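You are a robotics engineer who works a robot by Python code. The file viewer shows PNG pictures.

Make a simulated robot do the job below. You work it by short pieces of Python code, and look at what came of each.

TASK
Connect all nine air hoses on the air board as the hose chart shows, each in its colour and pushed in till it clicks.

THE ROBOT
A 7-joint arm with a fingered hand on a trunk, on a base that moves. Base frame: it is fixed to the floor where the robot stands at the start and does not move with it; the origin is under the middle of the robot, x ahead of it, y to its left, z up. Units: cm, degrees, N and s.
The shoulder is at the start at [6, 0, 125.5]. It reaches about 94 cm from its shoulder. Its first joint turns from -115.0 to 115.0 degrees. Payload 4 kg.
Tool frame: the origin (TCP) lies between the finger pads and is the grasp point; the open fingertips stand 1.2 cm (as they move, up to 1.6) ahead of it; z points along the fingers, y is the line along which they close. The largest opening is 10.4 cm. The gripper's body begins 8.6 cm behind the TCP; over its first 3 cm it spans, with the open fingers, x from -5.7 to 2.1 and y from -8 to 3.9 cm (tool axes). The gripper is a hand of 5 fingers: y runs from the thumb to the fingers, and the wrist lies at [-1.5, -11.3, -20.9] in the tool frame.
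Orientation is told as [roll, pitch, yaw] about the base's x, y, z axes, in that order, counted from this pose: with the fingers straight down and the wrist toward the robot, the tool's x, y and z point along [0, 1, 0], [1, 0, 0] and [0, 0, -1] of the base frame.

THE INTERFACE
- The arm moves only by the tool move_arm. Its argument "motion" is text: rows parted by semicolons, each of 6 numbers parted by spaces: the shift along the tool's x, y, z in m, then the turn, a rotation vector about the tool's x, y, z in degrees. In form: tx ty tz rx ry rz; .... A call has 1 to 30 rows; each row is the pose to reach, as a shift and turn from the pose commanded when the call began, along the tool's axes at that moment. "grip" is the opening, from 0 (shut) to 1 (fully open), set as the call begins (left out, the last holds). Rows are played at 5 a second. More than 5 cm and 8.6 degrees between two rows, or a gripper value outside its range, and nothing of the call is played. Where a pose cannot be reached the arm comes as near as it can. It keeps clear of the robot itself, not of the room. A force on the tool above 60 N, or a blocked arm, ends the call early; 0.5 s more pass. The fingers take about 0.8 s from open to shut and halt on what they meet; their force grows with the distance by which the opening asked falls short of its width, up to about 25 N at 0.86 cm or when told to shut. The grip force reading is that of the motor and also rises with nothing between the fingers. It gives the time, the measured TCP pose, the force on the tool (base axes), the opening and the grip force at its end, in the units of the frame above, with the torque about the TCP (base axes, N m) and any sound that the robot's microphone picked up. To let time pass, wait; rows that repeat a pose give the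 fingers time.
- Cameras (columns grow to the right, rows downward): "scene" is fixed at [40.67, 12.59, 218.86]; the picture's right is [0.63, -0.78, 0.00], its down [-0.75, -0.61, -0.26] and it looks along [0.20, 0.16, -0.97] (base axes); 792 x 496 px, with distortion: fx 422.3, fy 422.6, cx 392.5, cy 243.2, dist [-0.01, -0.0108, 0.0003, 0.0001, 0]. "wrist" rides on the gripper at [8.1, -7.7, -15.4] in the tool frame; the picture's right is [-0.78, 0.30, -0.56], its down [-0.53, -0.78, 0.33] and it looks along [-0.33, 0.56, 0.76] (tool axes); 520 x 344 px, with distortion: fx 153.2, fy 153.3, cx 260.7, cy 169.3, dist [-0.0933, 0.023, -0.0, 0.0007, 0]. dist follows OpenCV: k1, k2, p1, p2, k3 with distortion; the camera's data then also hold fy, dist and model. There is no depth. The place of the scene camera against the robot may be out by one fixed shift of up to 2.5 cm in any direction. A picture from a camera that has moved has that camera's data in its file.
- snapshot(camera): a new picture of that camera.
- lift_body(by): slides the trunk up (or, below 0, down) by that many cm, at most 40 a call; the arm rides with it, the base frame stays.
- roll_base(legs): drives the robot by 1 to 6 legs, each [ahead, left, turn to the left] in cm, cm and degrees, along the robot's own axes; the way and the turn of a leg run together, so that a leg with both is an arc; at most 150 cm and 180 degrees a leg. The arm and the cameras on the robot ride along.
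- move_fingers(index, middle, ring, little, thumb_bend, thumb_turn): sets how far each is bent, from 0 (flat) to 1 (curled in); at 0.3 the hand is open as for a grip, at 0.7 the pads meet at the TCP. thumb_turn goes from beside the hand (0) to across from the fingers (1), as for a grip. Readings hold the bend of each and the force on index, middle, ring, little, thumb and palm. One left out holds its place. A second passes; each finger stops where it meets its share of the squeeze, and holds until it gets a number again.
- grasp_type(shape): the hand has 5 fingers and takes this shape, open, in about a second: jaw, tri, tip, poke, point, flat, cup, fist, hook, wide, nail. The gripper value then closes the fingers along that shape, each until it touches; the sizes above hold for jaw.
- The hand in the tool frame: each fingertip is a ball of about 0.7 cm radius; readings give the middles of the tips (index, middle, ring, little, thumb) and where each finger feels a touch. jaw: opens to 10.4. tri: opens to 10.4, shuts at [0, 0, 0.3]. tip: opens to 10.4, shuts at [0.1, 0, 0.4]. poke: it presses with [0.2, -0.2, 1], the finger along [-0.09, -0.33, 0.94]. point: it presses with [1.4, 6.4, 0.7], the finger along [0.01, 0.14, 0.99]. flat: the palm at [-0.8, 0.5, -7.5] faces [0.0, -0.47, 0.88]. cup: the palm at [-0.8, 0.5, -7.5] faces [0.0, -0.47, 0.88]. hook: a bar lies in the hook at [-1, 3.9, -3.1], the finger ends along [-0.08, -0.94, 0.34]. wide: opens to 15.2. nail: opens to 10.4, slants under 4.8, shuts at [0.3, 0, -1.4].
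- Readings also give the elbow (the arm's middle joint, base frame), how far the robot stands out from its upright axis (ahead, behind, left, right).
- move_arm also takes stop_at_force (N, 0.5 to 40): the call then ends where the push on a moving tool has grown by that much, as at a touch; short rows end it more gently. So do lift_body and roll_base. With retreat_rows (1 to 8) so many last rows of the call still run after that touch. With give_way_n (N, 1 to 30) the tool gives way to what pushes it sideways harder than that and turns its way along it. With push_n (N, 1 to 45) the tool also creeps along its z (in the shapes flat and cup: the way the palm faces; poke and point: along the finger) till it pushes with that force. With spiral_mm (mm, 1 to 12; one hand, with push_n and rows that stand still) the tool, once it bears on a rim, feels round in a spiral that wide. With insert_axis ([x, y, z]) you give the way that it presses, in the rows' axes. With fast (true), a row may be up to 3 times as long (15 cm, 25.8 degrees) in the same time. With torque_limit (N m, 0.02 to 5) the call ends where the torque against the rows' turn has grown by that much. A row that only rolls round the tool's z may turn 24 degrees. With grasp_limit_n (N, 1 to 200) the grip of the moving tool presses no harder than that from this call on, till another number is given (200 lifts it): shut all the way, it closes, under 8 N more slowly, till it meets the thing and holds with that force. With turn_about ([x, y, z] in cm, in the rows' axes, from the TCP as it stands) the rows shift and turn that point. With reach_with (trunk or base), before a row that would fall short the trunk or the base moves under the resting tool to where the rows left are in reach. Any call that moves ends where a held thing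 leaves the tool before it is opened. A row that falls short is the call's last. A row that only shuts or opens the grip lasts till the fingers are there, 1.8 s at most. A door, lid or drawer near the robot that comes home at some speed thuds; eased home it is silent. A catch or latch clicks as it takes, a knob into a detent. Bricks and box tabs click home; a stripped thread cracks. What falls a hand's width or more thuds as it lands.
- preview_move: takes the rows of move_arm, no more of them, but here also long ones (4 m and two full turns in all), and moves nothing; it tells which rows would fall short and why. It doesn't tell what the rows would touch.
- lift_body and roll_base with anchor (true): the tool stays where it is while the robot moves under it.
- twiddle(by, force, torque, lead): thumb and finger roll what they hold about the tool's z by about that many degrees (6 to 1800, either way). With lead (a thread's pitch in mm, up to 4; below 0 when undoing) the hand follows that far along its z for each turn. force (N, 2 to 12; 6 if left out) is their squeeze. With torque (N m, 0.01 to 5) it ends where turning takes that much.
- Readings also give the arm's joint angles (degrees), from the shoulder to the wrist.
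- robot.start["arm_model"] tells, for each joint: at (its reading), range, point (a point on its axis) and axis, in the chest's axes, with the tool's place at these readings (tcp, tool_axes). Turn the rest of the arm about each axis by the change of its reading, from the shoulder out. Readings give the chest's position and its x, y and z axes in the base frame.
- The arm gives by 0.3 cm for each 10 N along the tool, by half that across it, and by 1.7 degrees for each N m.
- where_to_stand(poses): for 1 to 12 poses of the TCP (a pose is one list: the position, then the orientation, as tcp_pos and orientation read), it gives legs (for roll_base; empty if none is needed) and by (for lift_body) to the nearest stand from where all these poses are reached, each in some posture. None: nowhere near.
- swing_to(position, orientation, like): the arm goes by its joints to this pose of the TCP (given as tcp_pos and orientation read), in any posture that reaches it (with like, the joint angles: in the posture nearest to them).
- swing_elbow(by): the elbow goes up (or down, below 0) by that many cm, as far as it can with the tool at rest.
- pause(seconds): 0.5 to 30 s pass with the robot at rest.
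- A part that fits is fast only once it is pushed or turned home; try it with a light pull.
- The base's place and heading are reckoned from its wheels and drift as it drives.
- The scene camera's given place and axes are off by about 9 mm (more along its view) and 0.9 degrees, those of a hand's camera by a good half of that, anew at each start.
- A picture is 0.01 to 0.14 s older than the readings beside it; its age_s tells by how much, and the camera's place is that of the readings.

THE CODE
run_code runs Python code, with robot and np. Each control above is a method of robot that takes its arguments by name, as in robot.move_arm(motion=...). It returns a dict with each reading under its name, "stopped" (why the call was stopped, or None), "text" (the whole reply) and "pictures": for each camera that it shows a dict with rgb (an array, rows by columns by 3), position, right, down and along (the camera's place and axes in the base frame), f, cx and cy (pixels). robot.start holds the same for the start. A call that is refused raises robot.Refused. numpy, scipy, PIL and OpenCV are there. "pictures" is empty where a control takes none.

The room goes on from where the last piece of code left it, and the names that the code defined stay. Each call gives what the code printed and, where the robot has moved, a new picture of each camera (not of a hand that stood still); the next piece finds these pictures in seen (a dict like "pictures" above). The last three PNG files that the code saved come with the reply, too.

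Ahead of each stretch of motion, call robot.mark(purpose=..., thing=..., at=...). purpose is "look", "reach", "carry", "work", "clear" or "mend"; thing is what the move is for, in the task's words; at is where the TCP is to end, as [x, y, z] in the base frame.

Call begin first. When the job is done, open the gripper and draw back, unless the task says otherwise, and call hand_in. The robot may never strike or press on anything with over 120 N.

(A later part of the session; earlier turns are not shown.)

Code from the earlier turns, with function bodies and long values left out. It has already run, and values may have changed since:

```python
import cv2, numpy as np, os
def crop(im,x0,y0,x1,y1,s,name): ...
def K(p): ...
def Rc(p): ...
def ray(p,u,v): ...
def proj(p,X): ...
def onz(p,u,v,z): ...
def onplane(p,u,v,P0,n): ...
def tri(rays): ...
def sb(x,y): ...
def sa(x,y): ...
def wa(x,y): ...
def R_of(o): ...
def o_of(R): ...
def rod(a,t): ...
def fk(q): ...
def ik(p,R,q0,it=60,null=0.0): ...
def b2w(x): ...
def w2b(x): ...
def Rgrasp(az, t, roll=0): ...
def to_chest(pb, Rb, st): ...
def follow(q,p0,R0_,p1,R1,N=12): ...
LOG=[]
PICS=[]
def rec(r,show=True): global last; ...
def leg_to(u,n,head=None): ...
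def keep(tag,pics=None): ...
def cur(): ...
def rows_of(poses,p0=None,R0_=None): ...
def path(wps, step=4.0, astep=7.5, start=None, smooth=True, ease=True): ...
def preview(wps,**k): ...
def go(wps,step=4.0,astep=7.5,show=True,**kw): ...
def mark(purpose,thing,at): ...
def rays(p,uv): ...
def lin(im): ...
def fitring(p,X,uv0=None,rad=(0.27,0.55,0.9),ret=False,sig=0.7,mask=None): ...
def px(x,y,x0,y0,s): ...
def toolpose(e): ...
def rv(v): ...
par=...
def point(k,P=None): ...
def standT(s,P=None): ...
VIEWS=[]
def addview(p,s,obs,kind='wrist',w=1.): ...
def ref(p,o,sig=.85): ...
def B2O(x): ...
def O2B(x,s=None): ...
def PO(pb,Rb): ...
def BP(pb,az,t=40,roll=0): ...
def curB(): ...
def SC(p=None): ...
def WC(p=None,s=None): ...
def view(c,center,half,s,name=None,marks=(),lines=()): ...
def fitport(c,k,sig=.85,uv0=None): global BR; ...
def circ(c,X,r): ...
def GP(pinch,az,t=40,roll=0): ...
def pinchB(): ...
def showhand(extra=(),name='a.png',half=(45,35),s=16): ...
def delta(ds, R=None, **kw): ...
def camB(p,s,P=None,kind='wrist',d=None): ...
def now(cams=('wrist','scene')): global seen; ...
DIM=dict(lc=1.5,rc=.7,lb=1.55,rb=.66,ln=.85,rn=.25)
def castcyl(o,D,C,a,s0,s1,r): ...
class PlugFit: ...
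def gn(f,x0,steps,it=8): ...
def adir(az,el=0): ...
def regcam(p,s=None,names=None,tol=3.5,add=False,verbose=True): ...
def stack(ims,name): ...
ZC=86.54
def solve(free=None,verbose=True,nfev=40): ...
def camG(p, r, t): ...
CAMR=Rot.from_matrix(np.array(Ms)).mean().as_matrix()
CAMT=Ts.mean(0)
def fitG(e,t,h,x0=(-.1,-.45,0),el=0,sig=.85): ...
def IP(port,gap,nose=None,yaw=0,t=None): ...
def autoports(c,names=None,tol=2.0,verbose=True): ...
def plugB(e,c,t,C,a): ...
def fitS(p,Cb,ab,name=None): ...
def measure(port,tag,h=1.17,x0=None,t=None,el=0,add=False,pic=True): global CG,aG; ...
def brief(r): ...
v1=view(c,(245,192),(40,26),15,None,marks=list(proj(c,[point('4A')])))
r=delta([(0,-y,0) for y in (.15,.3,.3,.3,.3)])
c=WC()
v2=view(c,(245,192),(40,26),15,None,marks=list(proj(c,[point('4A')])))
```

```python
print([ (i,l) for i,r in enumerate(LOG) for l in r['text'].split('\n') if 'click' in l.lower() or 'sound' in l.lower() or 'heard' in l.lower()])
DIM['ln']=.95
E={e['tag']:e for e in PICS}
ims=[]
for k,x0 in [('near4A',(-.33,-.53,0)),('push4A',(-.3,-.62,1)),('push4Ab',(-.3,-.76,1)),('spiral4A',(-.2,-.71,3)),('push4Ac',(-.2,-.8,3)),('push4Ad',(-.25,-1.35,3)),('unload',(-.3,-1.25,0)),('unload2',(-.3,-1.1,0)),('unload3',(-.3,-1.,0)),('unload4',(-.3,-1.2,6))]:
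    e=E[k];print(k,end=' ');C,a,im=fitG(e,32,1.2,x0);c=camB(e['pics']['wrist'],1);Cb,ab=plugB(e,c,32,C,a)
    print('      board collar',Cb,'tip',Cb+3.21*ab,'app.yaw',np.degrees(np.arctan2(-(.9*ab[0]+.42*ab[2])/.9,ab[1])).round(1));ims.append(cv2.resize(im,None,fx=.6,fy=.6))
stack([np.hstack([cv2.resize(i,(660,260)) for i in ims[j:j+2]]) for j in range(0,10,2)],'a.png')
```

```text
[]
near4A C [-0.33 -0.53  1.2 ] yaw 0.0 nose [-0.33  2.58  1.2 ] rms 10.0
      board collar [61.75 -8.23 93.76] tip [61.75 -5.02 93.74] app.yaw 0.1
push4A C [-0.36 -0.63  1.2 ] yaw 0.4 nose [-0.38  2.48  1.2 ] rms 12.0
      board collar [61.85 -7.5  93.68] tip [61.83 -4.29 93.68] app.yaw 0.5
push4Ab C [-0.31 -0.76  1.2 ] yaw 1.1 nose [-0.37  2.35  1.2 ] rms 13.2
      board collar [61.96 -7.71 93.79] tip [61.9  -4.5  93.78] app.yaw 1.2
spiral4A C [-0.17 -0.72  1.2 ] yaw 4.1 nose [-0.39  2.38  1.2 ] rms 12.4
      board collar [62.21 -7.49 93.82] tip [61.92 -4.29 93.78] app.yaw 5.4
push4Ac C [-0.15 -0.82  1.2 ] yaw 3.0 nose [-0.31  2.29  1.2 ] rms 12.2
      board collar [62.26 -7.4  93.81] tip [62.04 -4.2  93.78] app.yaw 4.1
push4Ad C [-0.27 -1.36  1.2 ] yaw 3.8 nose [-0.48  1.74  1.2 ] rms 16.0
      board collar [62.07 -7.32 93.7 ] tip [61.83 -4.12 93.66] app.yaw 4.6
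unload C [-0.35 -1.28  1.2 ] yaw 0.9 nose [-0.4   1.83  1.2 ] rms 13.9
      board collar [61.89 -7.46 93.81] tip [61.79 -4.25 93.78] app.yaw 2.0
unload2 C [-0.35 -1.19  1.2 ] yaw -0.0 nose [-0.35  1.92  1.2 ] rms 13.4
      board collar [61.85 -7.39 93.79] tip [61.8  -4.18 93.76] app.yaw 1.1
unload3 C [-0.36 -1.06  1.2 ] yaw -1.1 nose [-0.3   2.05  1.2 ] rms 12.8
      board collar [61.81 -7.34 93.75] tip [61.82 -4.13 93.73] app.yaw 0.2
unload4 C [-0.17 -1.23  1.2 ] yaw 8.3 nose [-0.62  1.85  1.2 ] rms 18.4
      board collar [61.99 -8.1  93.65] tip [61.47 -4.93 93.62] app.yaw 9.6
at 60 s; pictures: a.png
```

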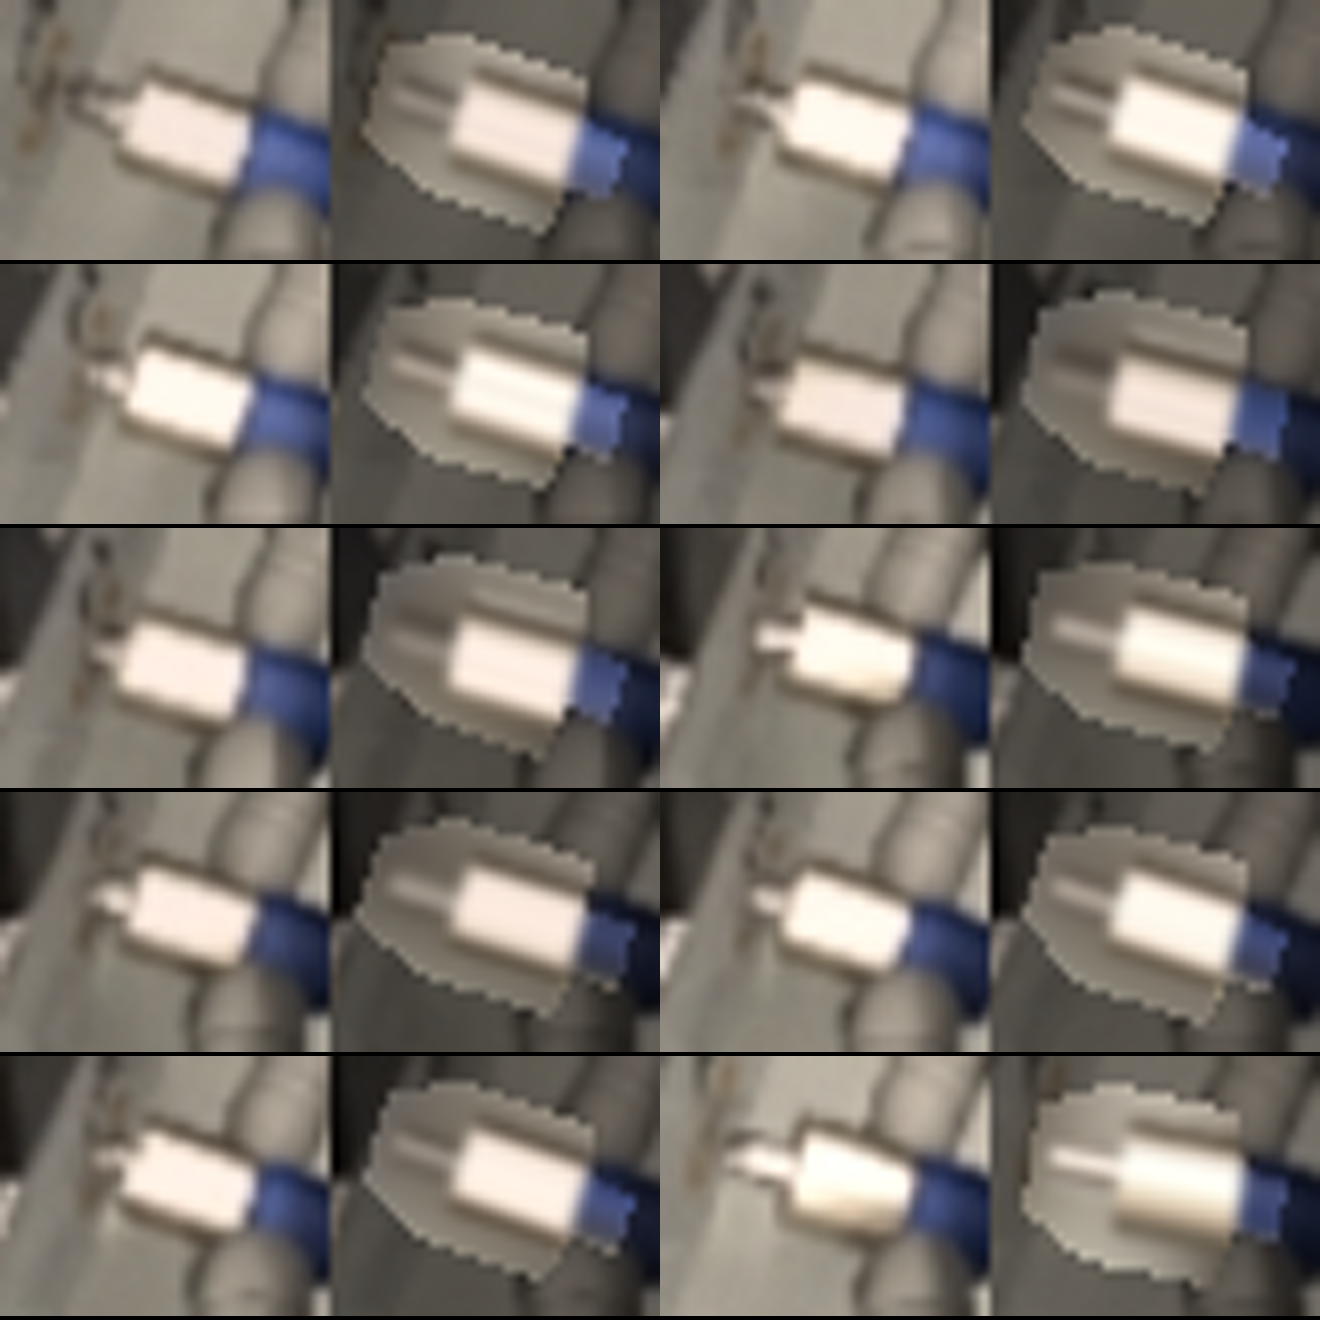

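```python
T=BP((55,-13,85.75),18,32)
mark('mend','blue hose plug',T[0])
r=go([BP((60.5,-11,92),5,32),BP((55.5,-13,88),18,32),T],step=2.2,astep=5)
r=delta([(0,0,-z) for z in (.12,.24,.36,.48,.6)],stop_at_force=2.0)
r=delta([(0,0,0),(0,0,0),(0,0,.25),(0,0,.6)],grip=0.26);print(r['fingertips'])
now();keep('laid');showhand([pinchB()])
```

```text
t=62.5 | stopped=None | width=0.56 | grasp_force=10.9 | finger forces=[14.0, 0.1, 0.0, 0.0, 14.0, 0.0] | joint angles=[-12.0, 92.0, -50.9, 71.5, 143.0, 15.5, -31.1] {'touch': [[0.22, 0.46, -1.18], None, None, None, [-0.1, -0.72, -1.32]]}
   tcpB [ 54.91 -13.07  85.74] F(u,n,z) [0.2  0.55 0.  ] mean  T [ 0.   -0.02  0.01]
   miss [-0.08 -0.07 -0.01] 0.24
t=63.8 | stopped=stopped in row 3: the force on the tool changed by as much as was aske | width=0.56 | grasp_force=14.0 | finger forces=[14.0, 0.0, 0.1, 0.0, 14.0, 0.0] | joint angles=[-11.9, 92.1, -50.9, 71.4, 142.8, 15.4, -31.1] {'touch': [[0.36, 0.54, -1.14], None, None, None, [0.1, -0.82, -1.34]]}
   tcpB [ 55.   -12.95  85.81] F(u,n,z) [ 0.7  -0.08  0.4 ] mean  T [-0.02 -0.02  0.  ]
t=65.9 | stopped=None | width=2.72 | grasp_force=0.1 | finger forces=[0.1, 0.1, 0.1, 0.0, 0.0, 0.0] | joint angles=[-12.0, 91.3, -50.8, 72.1, 142.3, 15.6, -31.0] {}
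   tcpB [ 54.97 -13.01  86.26] F(u,n,z) [ 0.89 -0.31  0.  ] mean  T [ 0.03 -0.03 -0.03]
[[0.17, 2.07, -1.38], [-0.85, -0.4, -4.67], [-2.45, -0.71, -5.52], [-3.67, -0.86, -6.07], [0.24, -2.17, -1.49]]
a.png origin 210 165 scale 16
at 66 s; pictures: scene, wrist, a.png
```

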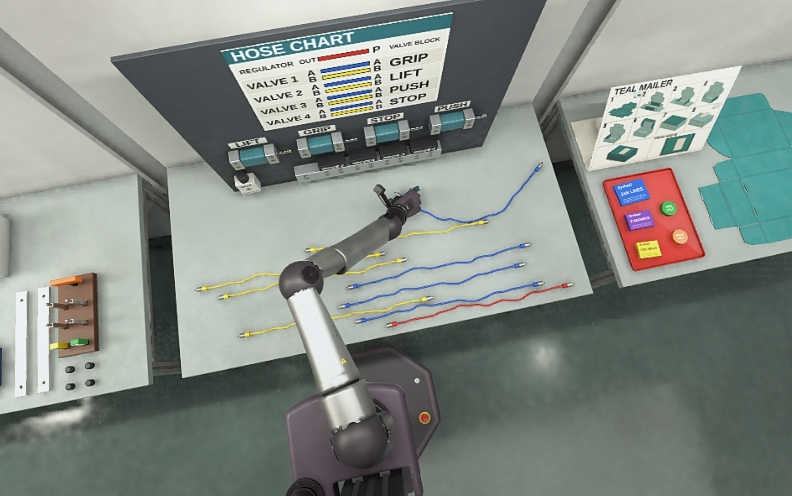

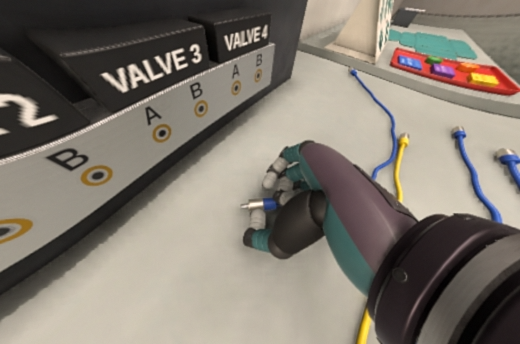

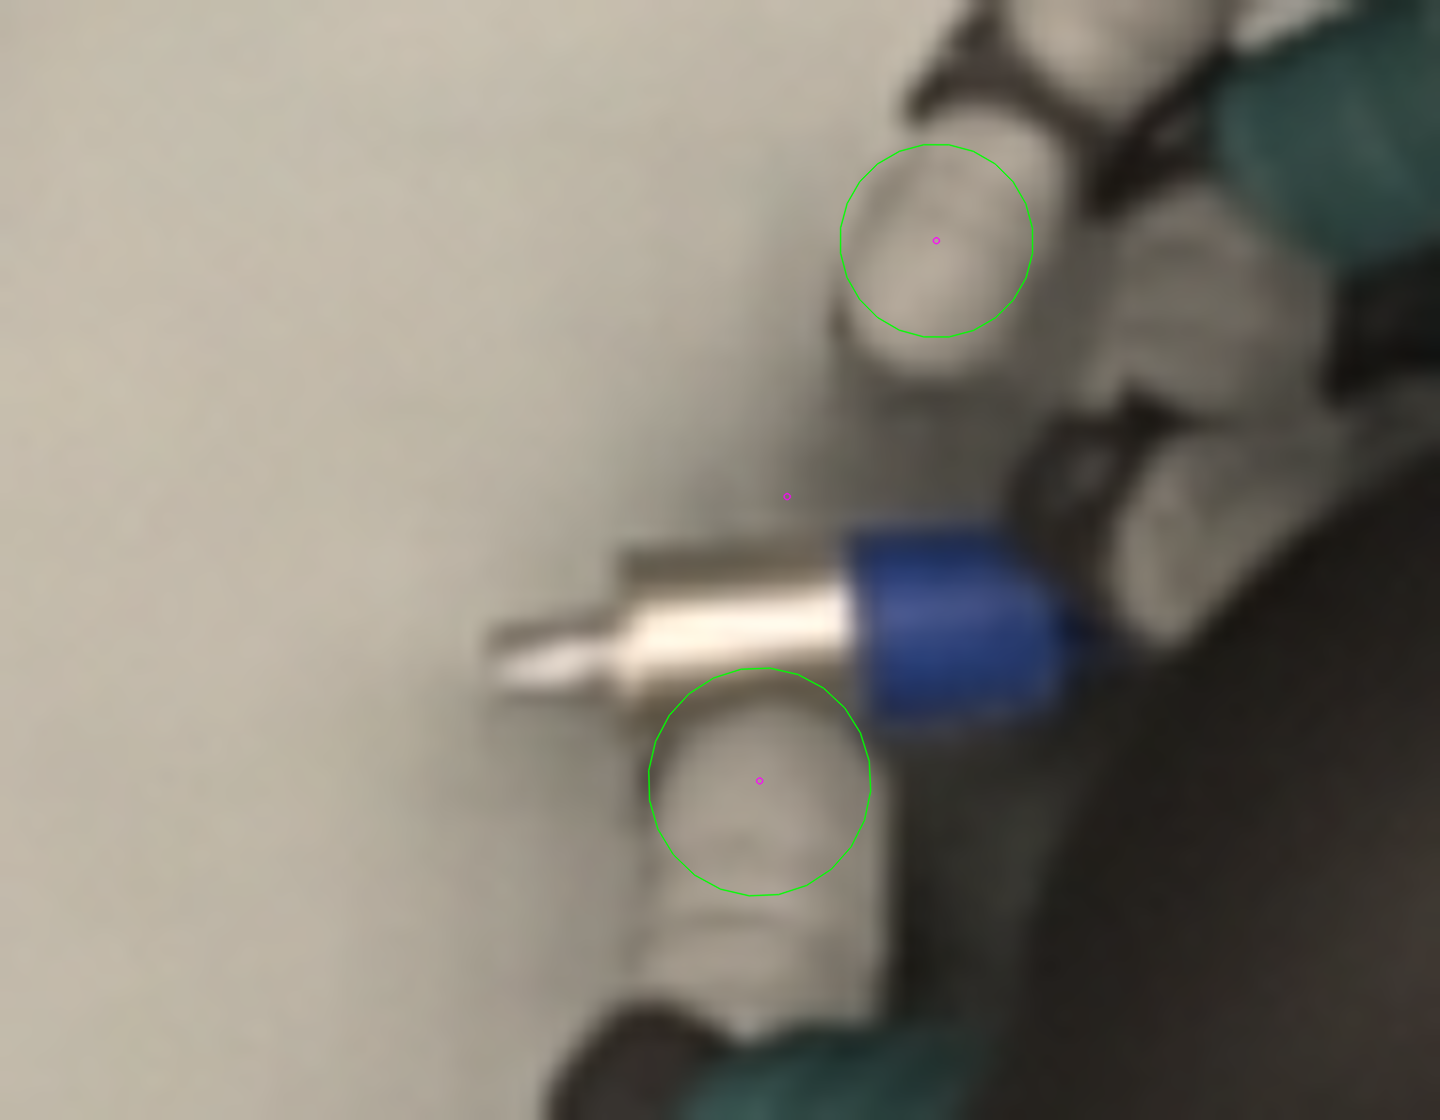

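```python
e=PICS[-1];c=regcam(e['pics']['wrist'],tol=5,add=True)
view(c,(120,160),(70,45),12,'a.png',marks=list(proj(c,[point('2B'),point('3A')])))
solve()
c=camB(e['pics']['wrist'],1,d=par['d%d'%(len(VIEWS)-1)])
def fitT(c,u,n,az,z=None,smin=.1,sig=.85):
    z=ZC if z is None else z;x=np.array([u,n,az],float)
    for it in range(2):
        F=PlugFit(c,np.array([x[0],x[1],z]),adir(x[2]),sig=sig,smin=smin,pad=.3)
        x,r,sd=gn(lambda x:F.res(np.array([x[0],x[1],z]),adir(x[2])),x,[.03,.03,1],it=5)
    print('on table',x,'rms',np.sqrt((r**2).mean()).round(1));return x,F.show(np.array([x[0],x[1],z]),adir(x[2]))
A_=onz(c,*px(490,665,210,165,16),ZC);B_=onz(c,*px(955,625,210,165,16),ZC);az=np.degrees(np.arctan2(-(A_-B_)[0],(A_-B_)[1]));print(A_,B_,az,np.linalg.norm(A_-B_))
x,im=fitT(c,B_[0],B_[1],az);stack([im],'b.png');XT=x
```

```text
2B [-1.67  1.28] 10.1 REJ; 3A [-0.6   0.73] 7.1 ok; 3B [-0.35  0.52] 5.3 ok; 4A [-0.2   0.42] 4.3 ok; 4B [-0.13  0.43] 6.8 ok; 
   reg d [ 0.07  0.04 -0.01  0.01 -0.06  0.  ] rms 0.02 4
a.png origin 50 115 scale 12
wp [ 0.15 -0.04  1.29] +- [0.05 0.08 0.08]
wr [-0.24  0.74 -0.08] +- [0.08 0.1  0.14]
sp [ 0.01  0.98 -0.02] +- [0.19 0.33 0.29]
sr [-0.65  0.19  0.07] +- [0.14 0.08 0.03]
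st0 [-0.06  0.85 -0.26] +- [0.3  0.28 0.24]
st1 [ 0.22  0.67 -0.87] +- [0.07 0.09 0.16]
uP [25.87] +- [0.02]
v [32.69  4.41  9.72] +- [0.03 0.01 0.02]
c [ 9.58  9.78 18.99] +- [0.05 0.02 0.04]
low [-4.6  93.65] +- [0.02 0.09]
high [ -4.62 109.17] +- [0.05 0.09]
out [ 7.42 -4.68 93.7 ] +- [0.05 0.04 0.09]
zc [86.53] +- [0.06]
fs [-0.04] +- [0.12]
0 rms 0.2 worst B2L 0.95 None
1 rms 0.19 worst RR 0.38 [-0.    0.   -0.    0.04  0.02 -0.  ]
2 rms 0.2 worst Y2R 0.71 [ 0.05 -0.08  0.   -0.02  0.03  0.09]
3 rms 0.14 worst Y2R 0.59 [ 0.    0.   -0.06 -0.07 -0.   -0.04]
4 rms 0.18 worst B1L 0.64 [-0.11  0.08 -0.04  0.01 -0.06  0.04]
5 rms 0.14 worst Y1L 0.36 [ 0.08 -0.02 -0.   -0.07 -0.02  0.04]
6 rms 0.03 worst 2A 0.06 [ 0.   -0.07  0.08  0.04 -0.03  0.06]
7 rms 0.03 worst 1A 0.05 [ 0.03  0.03  0.11  0.11 -0.    0.05]
8 rms 0.02 worst 2A 0.03 [-0.01  0.    0.07  0.06  0.01 -0.01]
9 rms 0.04 worst 3B 0.08 [-0.06  0.06 -0.01  0.02  0.05 -0.03]
10 rms 0.04 worst 4A 0.1 [-0.08 -0.05 -0.05 -0.04  0.11 -0.07]
11 rms 0.12 worst 4A 0.23 [ 0.06  0.04 -0.06  0.01  0.07 -0.19]
12 rms 0.02 worst 4B 0.04 [ 0.02  0.    0.01  0.   -0.06  0.01]
[ 53.05 -12.05  86.54] [ 55.2  -14.48  86.54] 41.49087239060147 3.2460659301925907
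on table [ 55.19 -14.37  43.81] rms 9.8
at 66 s; pictures: a.png, b.png
```

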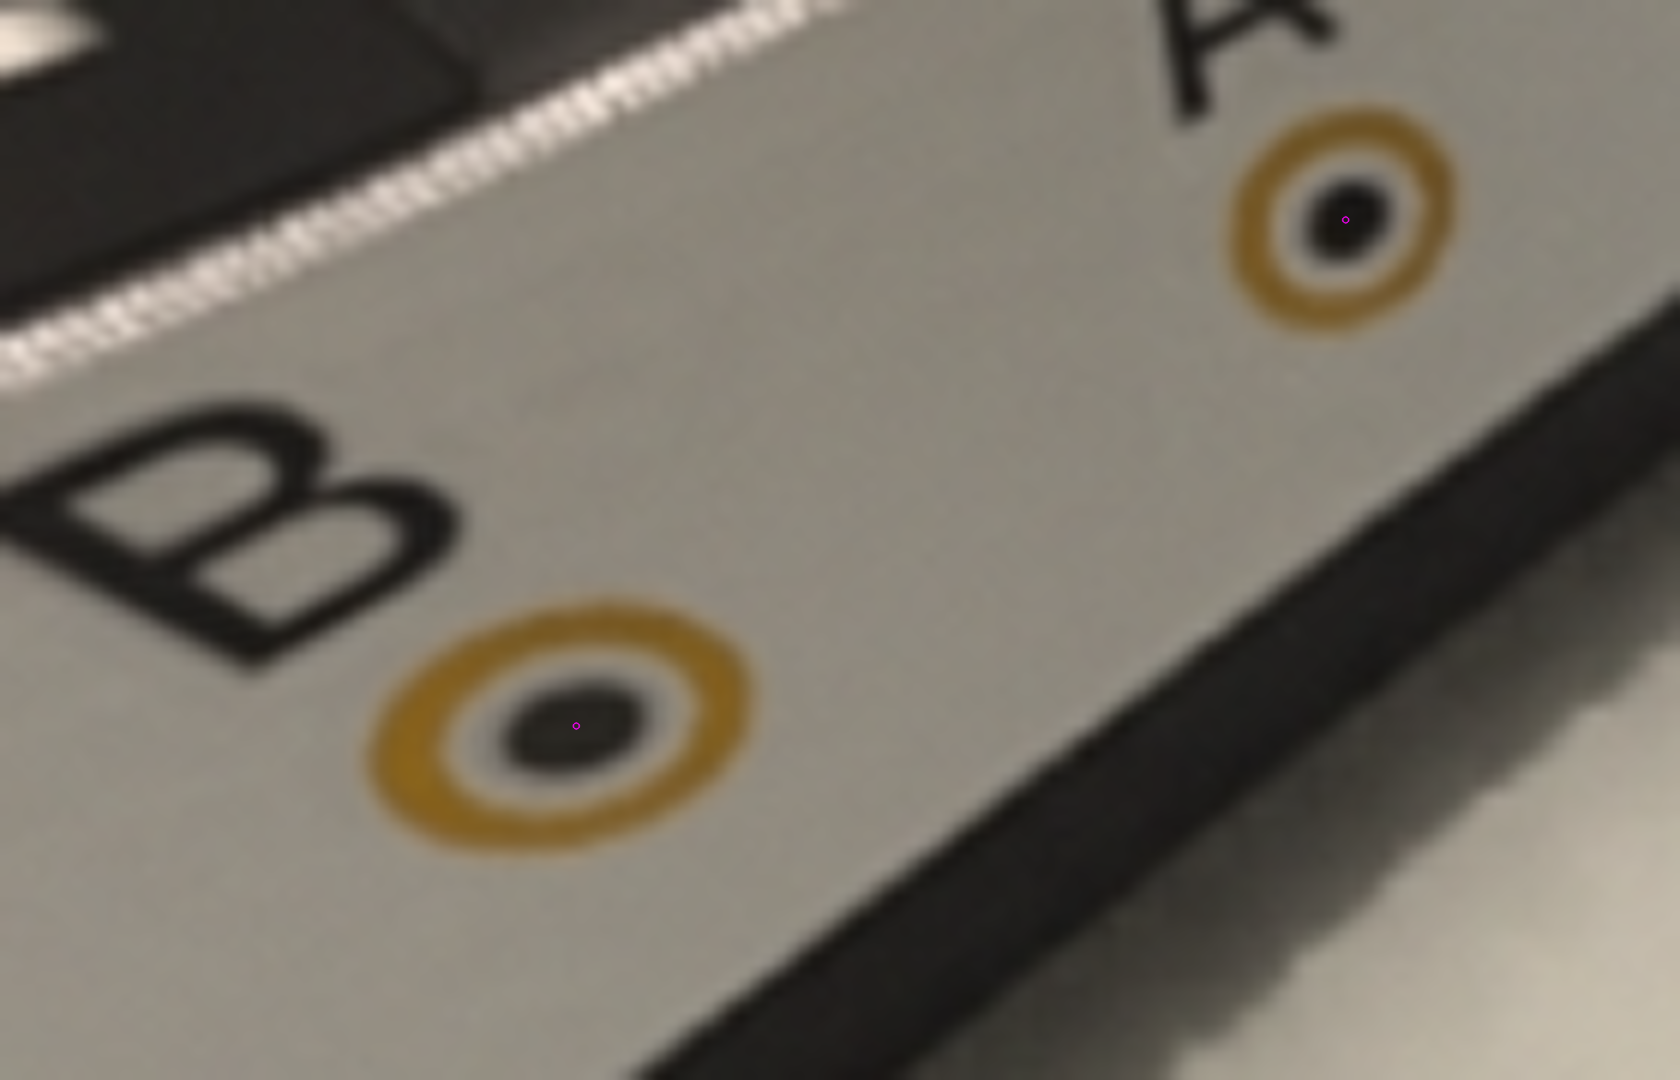

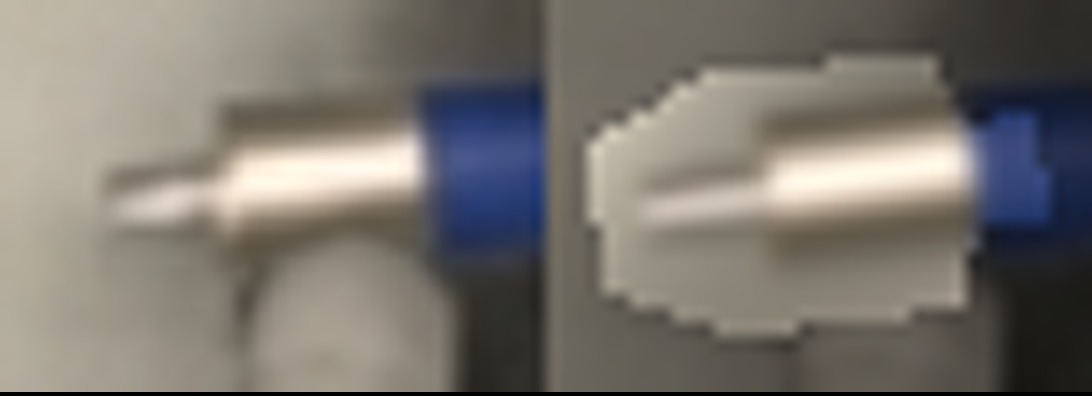

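```python
PINCH=np.array([0.3,-0.22,-1.3]);TILT=37
def tcp_from_pic(p,s=None):
    R=Rc(p)@CAMR.T;return np.array(p['position'])-R@CAMT,R
CAMT=np.array([8.26,-7.75,-15.46])
T=GP((55.2,-14.42,87.5),43,TILT)
mark('mend','blue hose plug',T[0]-[0,0,1])
r=go([GP((55.1,-13.9,88.3),30,35),T],step=1.5,astep=7)
now();e=keep('pre2');c=regcam(seen['wrist']);x,im=fitT(c,55.2,-14.4,43);showhand([pinchB()]);stack([im],'b.png');print(pinchB())
```

```text
t=67.5 | stopped=None | width=2.72 | grasp_force=0.0 | finger forces=[0.1, 0.0, 0.0, 0.0, 0.0, 0.0] | joint angles=[-5.8, 98.4, -60.0, 70.8, 151.0, 47.9, -47.0] {}
   tcpB [ 54.97 -13.77  86.29] F(u,n,z) [-0.24  0.45  0.4 ] mean  T [0.01 0.01 0.02]
   miss [-0.03  0.1   0.01] 0.22
2A [2.42 0.07] 7.8 ok; 2B [2.   0.27] 6.3 ok; 3A [1.45 0.47] 5.3 ok; 3B [0.94 0.66] 5.5 ok; 4A [0.45 0.85] 3.8 ok; 4B [0.09 0.87] 6.0 ok; 
   reg d [-0.15 -0.06  0.12  0.04 -0.14 -0.07] rms 0.05 6
on table [ 55.25 -14.38  43.8 ] rms 6.0
a.png origin 210 165 scale 16
[ 55.18 -14.32  87.51]
at 68 s; pictures: scene, wrist, a.png, b.png
```

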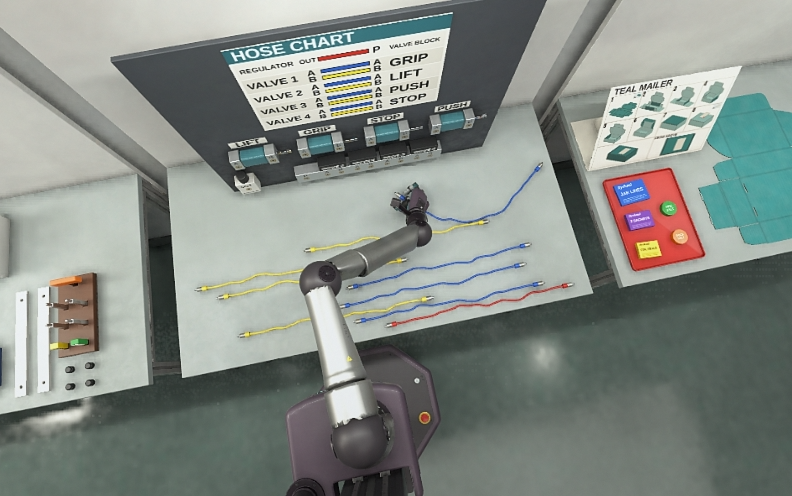

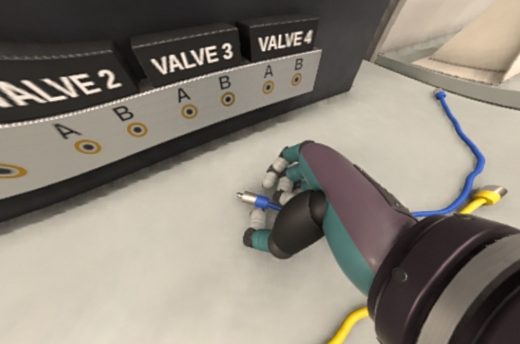

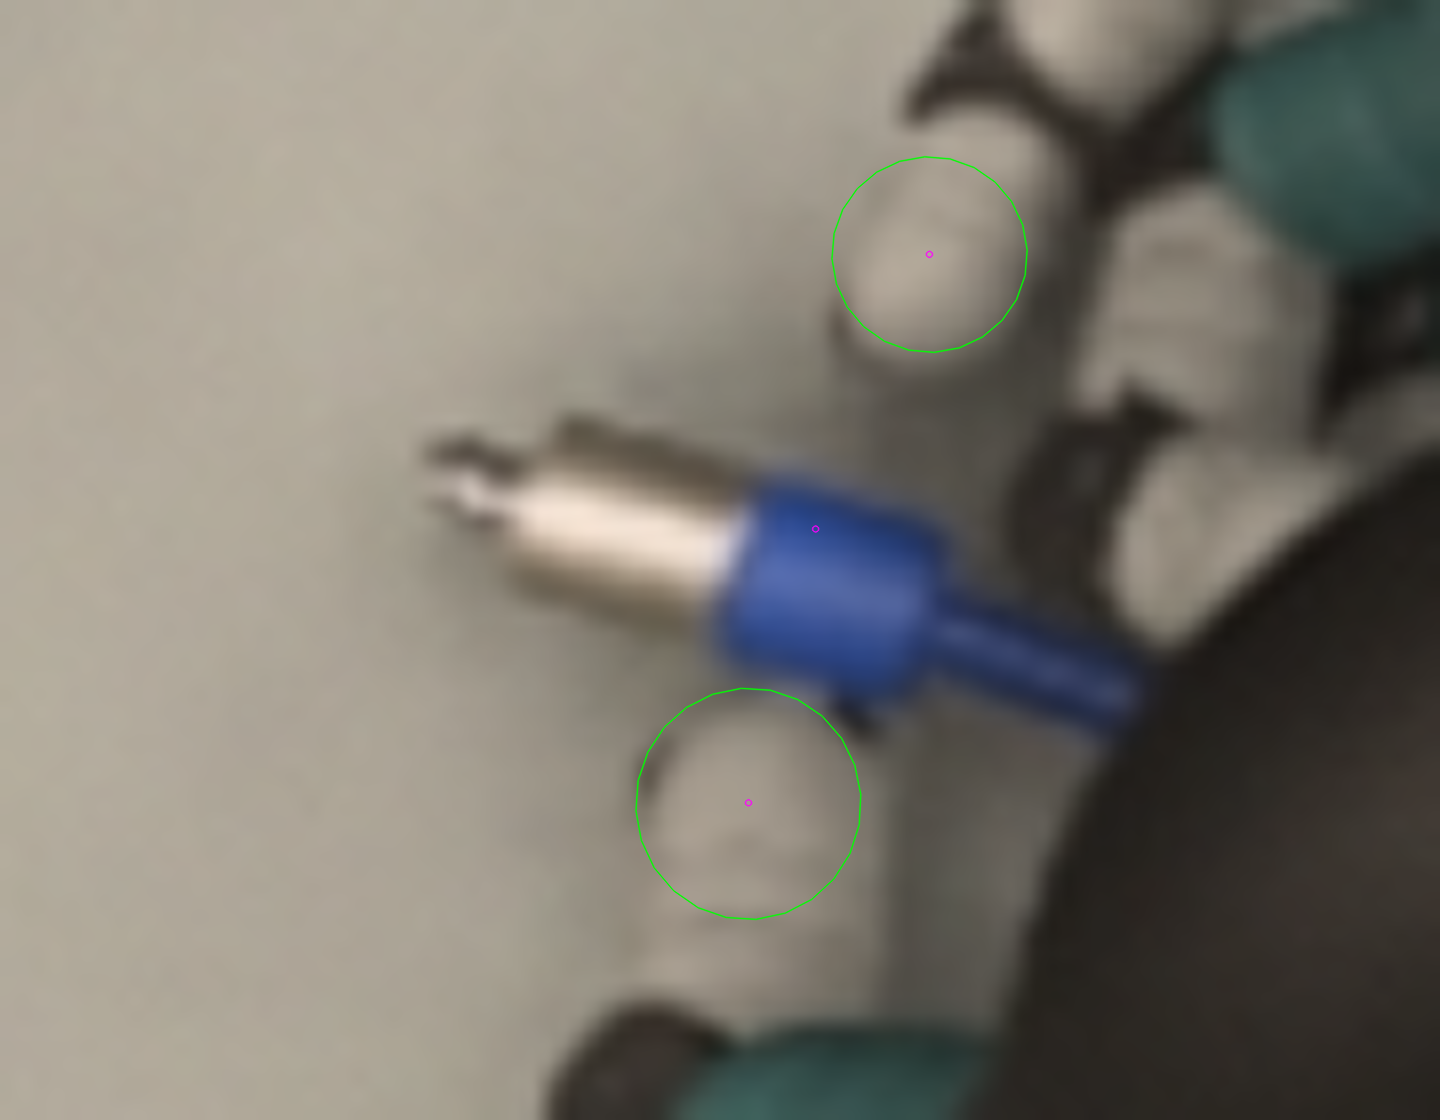

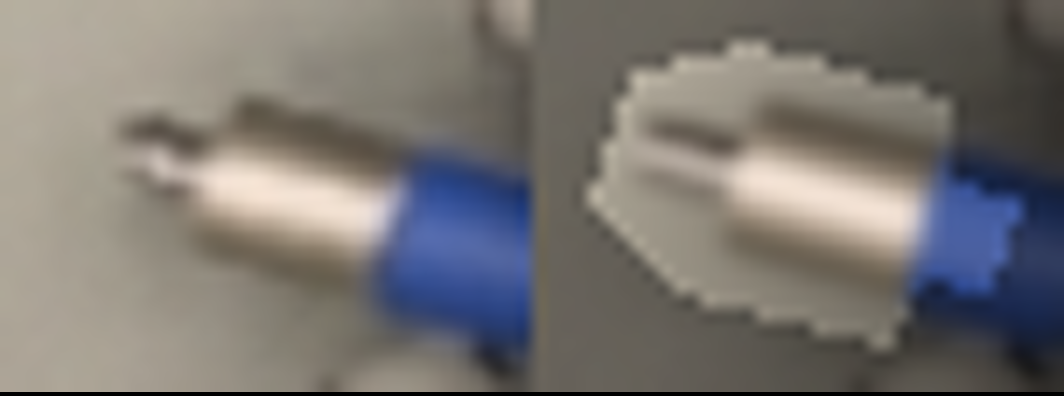

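```python
mark('mend','blue hose plug',cur()[0]-[0,0,.9])
r=delta([(.05,-.05,-.3),(.05,-.07,-.55),(.05,-.07,-.7),(.05,-.07,-.7),(.05,-.07,-.7)],push_n=3,axis=(0,0,-1));print(r['fingertips'])
r=delta([(0,0,0)]*3,push_n=3,axis=(0,0,-1),grip=0.0,grasp_limit_n=7);print(r['fingertips'])
now();e1=keep('closed2');c=regcam(seen['wrist'],add=True);x,im=fitT(c,55.2,-14.4,43)
def plugG_from_table(e,c,x,t):
    g=camG(e['pics']['wrist'],e['r'],t);M=Rc(g)@Rc(c).T
    C=g['position']+M@(np.array([x[0],x[1],ZC])-c['position']);a=M@adir(x[2]);print('in hand from table',C,a);return C,a
C0,a0=plugG_from_table(e1,c,x,TILT)
mark('carry','blue hose plug',cur()[0]+[0,0,3])
r=delta([(0,0,z) for z in (.3,.8,1.6,2.4,3)],grasp_limit_n=25);print(r['fingertips'])
now();e2=keep('lift2');C,a,im2=fitG(e2,TILT,C0[2],(C0[0],C0[1],0));stack([im,im2],'b.png');showhand([pinchB()])
def touchG(r,t):
    T=r['touch'];return Rgrasp(0,t)@((np.array(T[0])+np.array(T[4]))/2)
print(touchG(r,TILT))
```

```text
t=69.0 | stopped=None | width=2.72 | grasp_force=0.1 | finger forces=[0.0, 0.1, 0.3, 0.7, 0.0, 0.0] | joint angles=[-5.6, 98.9, -59.7, 70.2, 151.3, 47.2, -47.5] {'touch': [None, None, None, [-4.91, 1.64, -3.89], None]}
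   tcpB [ 55.21 -13.92  85.85] F(u,n,z) [-0.9  -0.47  3.4 ] mean [-0.02 -0.15  5.59] T [-0.09 -0.13 -0.02]
[[0.17, 2.07, -1.38], [-0.85, -0.4, -4.67], [-2.45, -0.71, -5.52], [-3.66, -0.78, -6.27], [0.24, -2.17, -1.49]]
t=71.2 | stopped=None | width=0.66 | grasp_force=6.7 | finger forces=[8.1, 0.1, 0.0, 0.2, 8.0, 0.1] | joint angles=[-5.5, 98.9, -59.6, 70.2, 151.5, 47.6, -47.6] {'touch': [[0.3, 0.52, -0.9], None, None, None, [0.22, -0.78, -1.14]]}
   tcpB [ 55.18 -13.97  85.86] F(u,n,z) [0.28 1.25 3.7 ] mean [0.81 0.64 3.05] T [-0.01  0.03 -0.02]
[[0.34, 0.97, -1.24], [-0.86, -0.34, -5.71], [-2.53, -0.69, -6.41], [-3.69, -0.56, -6.92], [0.27, -1.31, -1.56]]
2A [-1.51 -0.47] 8.7 ok; 2B [-1.17 -0.34] 7.1 ok; 3A [-1.29 -0.22] 5.9 ok; 3B [-1.41 -0.1 ] 5.1 ok; 4A [-1.51 -0.06] 4.6 ok; 4B [-1.56  0.01] 5.2 ok; 
   reg d [ 0.05 -0.13  0.01 -0.03 -0.14 -0.14] rms 0.04 6
on table [ 55.15 -14.49  45.76] rms 7.7
in hand from table [-0.18 -0.39  0.79] [-0.05  1.   -0.  ]
t=72.8 | stopped=None | width=0.5 | grasp_force=11.3 | finger forces=[9.7, 0.0, 0.0, 0.0, 9.5, 0.0] | joint angles=[-6.4, 95.4, -60.1, 73.4, 148.5, 48.9, -46.4] {'touch': [[0.38, 0.4, -0.96], None, None, None, [0.27, -0.77, -1.0]]}
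   tcpB [ 55.15 -13.84  88.59] F(u,n,z) [ 0.14 -0.66  0.4 ] mean  T [ 0.03 -0.   -0.03]
[[0.39, 0.86, -1.33], [-0.9, -0.13, -5.89], [-2.59, -0.41, -6.61], [-3.82, -0.46, -7.07], [0.27, -1.31, -1.56]]
C [-0.21 -0.37  0.79] yaw 3.5 nose [-0.41  2.74  0.79] rms 8.2
a.png origin 210 165 scale 16
[-0.18 -0.33  0.98]
at 73 s; pictures: scene, wrist, b.png, a.png
```

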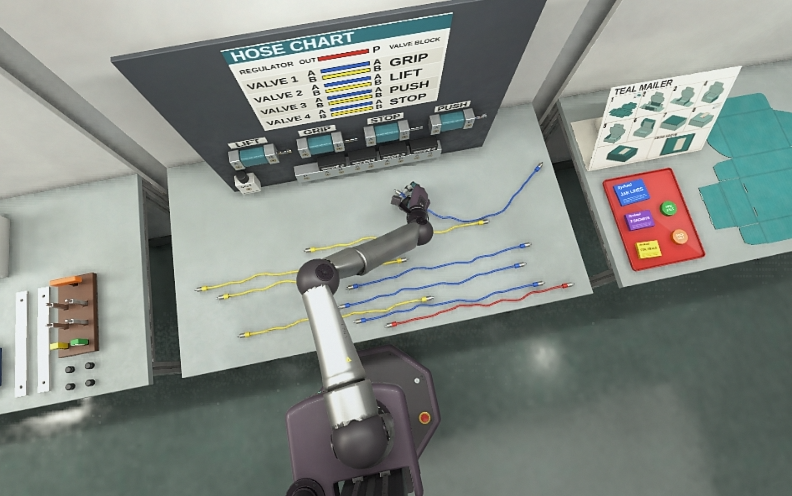

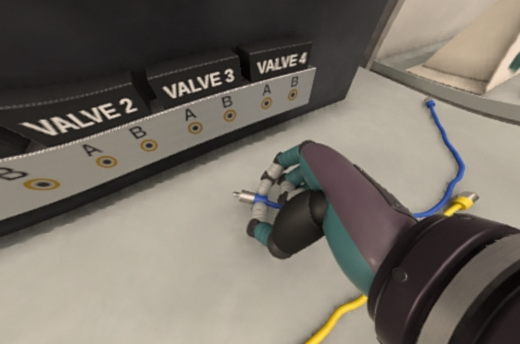

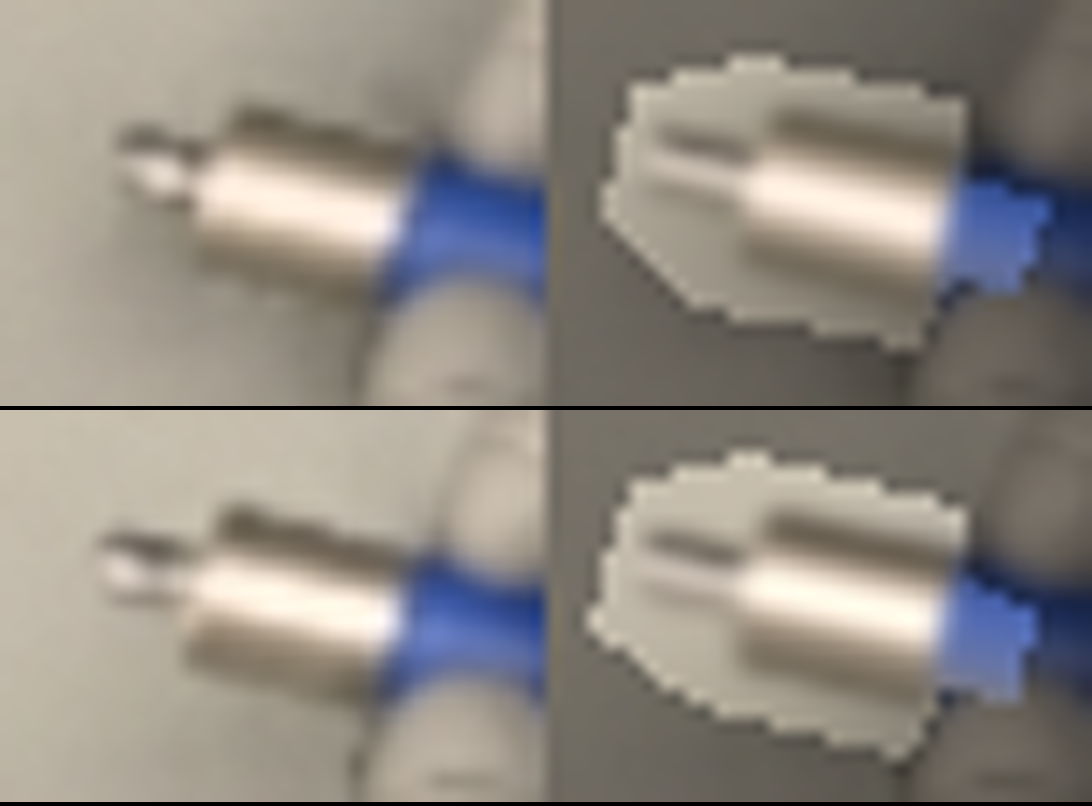

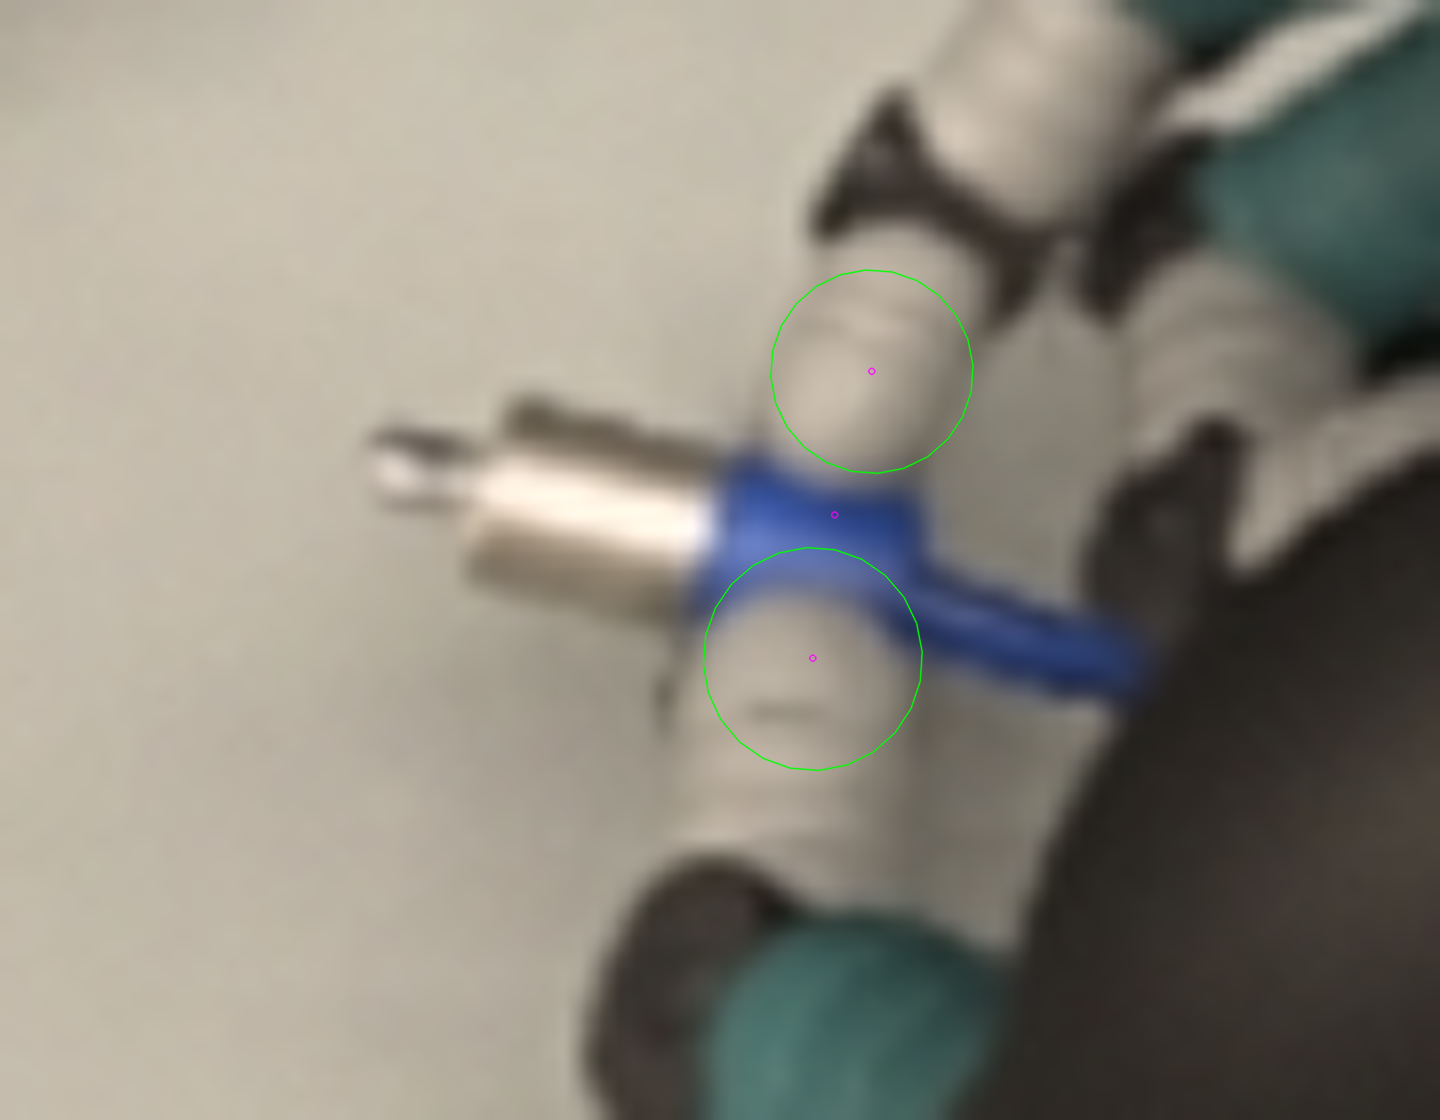

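```python
TILT=33
mark('mend','blue hose plug',cur()[0]-[0,0,3])
r=delta([(0,0,-z) for z in (.6,1.4,2.1,2.5,2.65)],grasp_limit_n=7)
r=delta([(0,0,0)]*2,grip=0.25)
now();e=keep('laid2');c=regcam(seen['wrist']);x,im=fitT(c,55.2,-14.45,45);showhand([pinchB()]);stack([im],'b.png');print(pinchB())
```

```text
t=74.4 | stopped=None | width=0.64 | grasp_force=3.0 | finger forces=[4.0, 0.1, 0.0, 0.0, 4.2, 0.0] | joint angles=[-5.3, 98.0, -58.8, 70.6, 150.9, 47.4, -48.2] {'touch': [[0.33, 0.46, -1.17], None, None, None, [0.12, -0.81, -1.27]]}
   tcpB [ 54.96 -13.88  85.91] F(u,n,z) [ 0.02 -0.5  -0.4 ] mean  T [ 0.03 -0.   -0.02]
t=76.0 | stopped=None | width=2.61 | grasp_force=0.1 | finger forces=[0.0, 0.0, 0.0, 0.0, 0.0, 0.0] | joint angles=[-5.3, 98.0, -58.8, 70.6, 150.9, 47.4, -48.2] {}
   tcpB [ 54.96 -13.89  85.91] F(u,n,z) [-0.86  0.59  0.  ] mean [-0.15 -0.03  0.23] T [ 0.02 -0.05  0.  ]
2A [ 1.84 -0.44] 8.4 ok; 2B [ 1.49 -0.24] 7.0 ok; 3A [ 1.02 -0.02] 5.5 ok; 3B [0.69 0.14] 5.2 ok; 4A [0.31 0.3 ] 4.8 ok; 4B [0.1  0.36] 5.1 ok; 
   reg d [-0.11 -0.07  0.06  0.02 -0.09 -0.01] rms 0.04 6
on table [ 55.02 -14.46  46.2 ] rms 7.6
a.png origin 210 165 scale 16
[ 55.18 -14.43  87.13]
at 76 s; pictures: scene, wrist, a.png, b.png
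```

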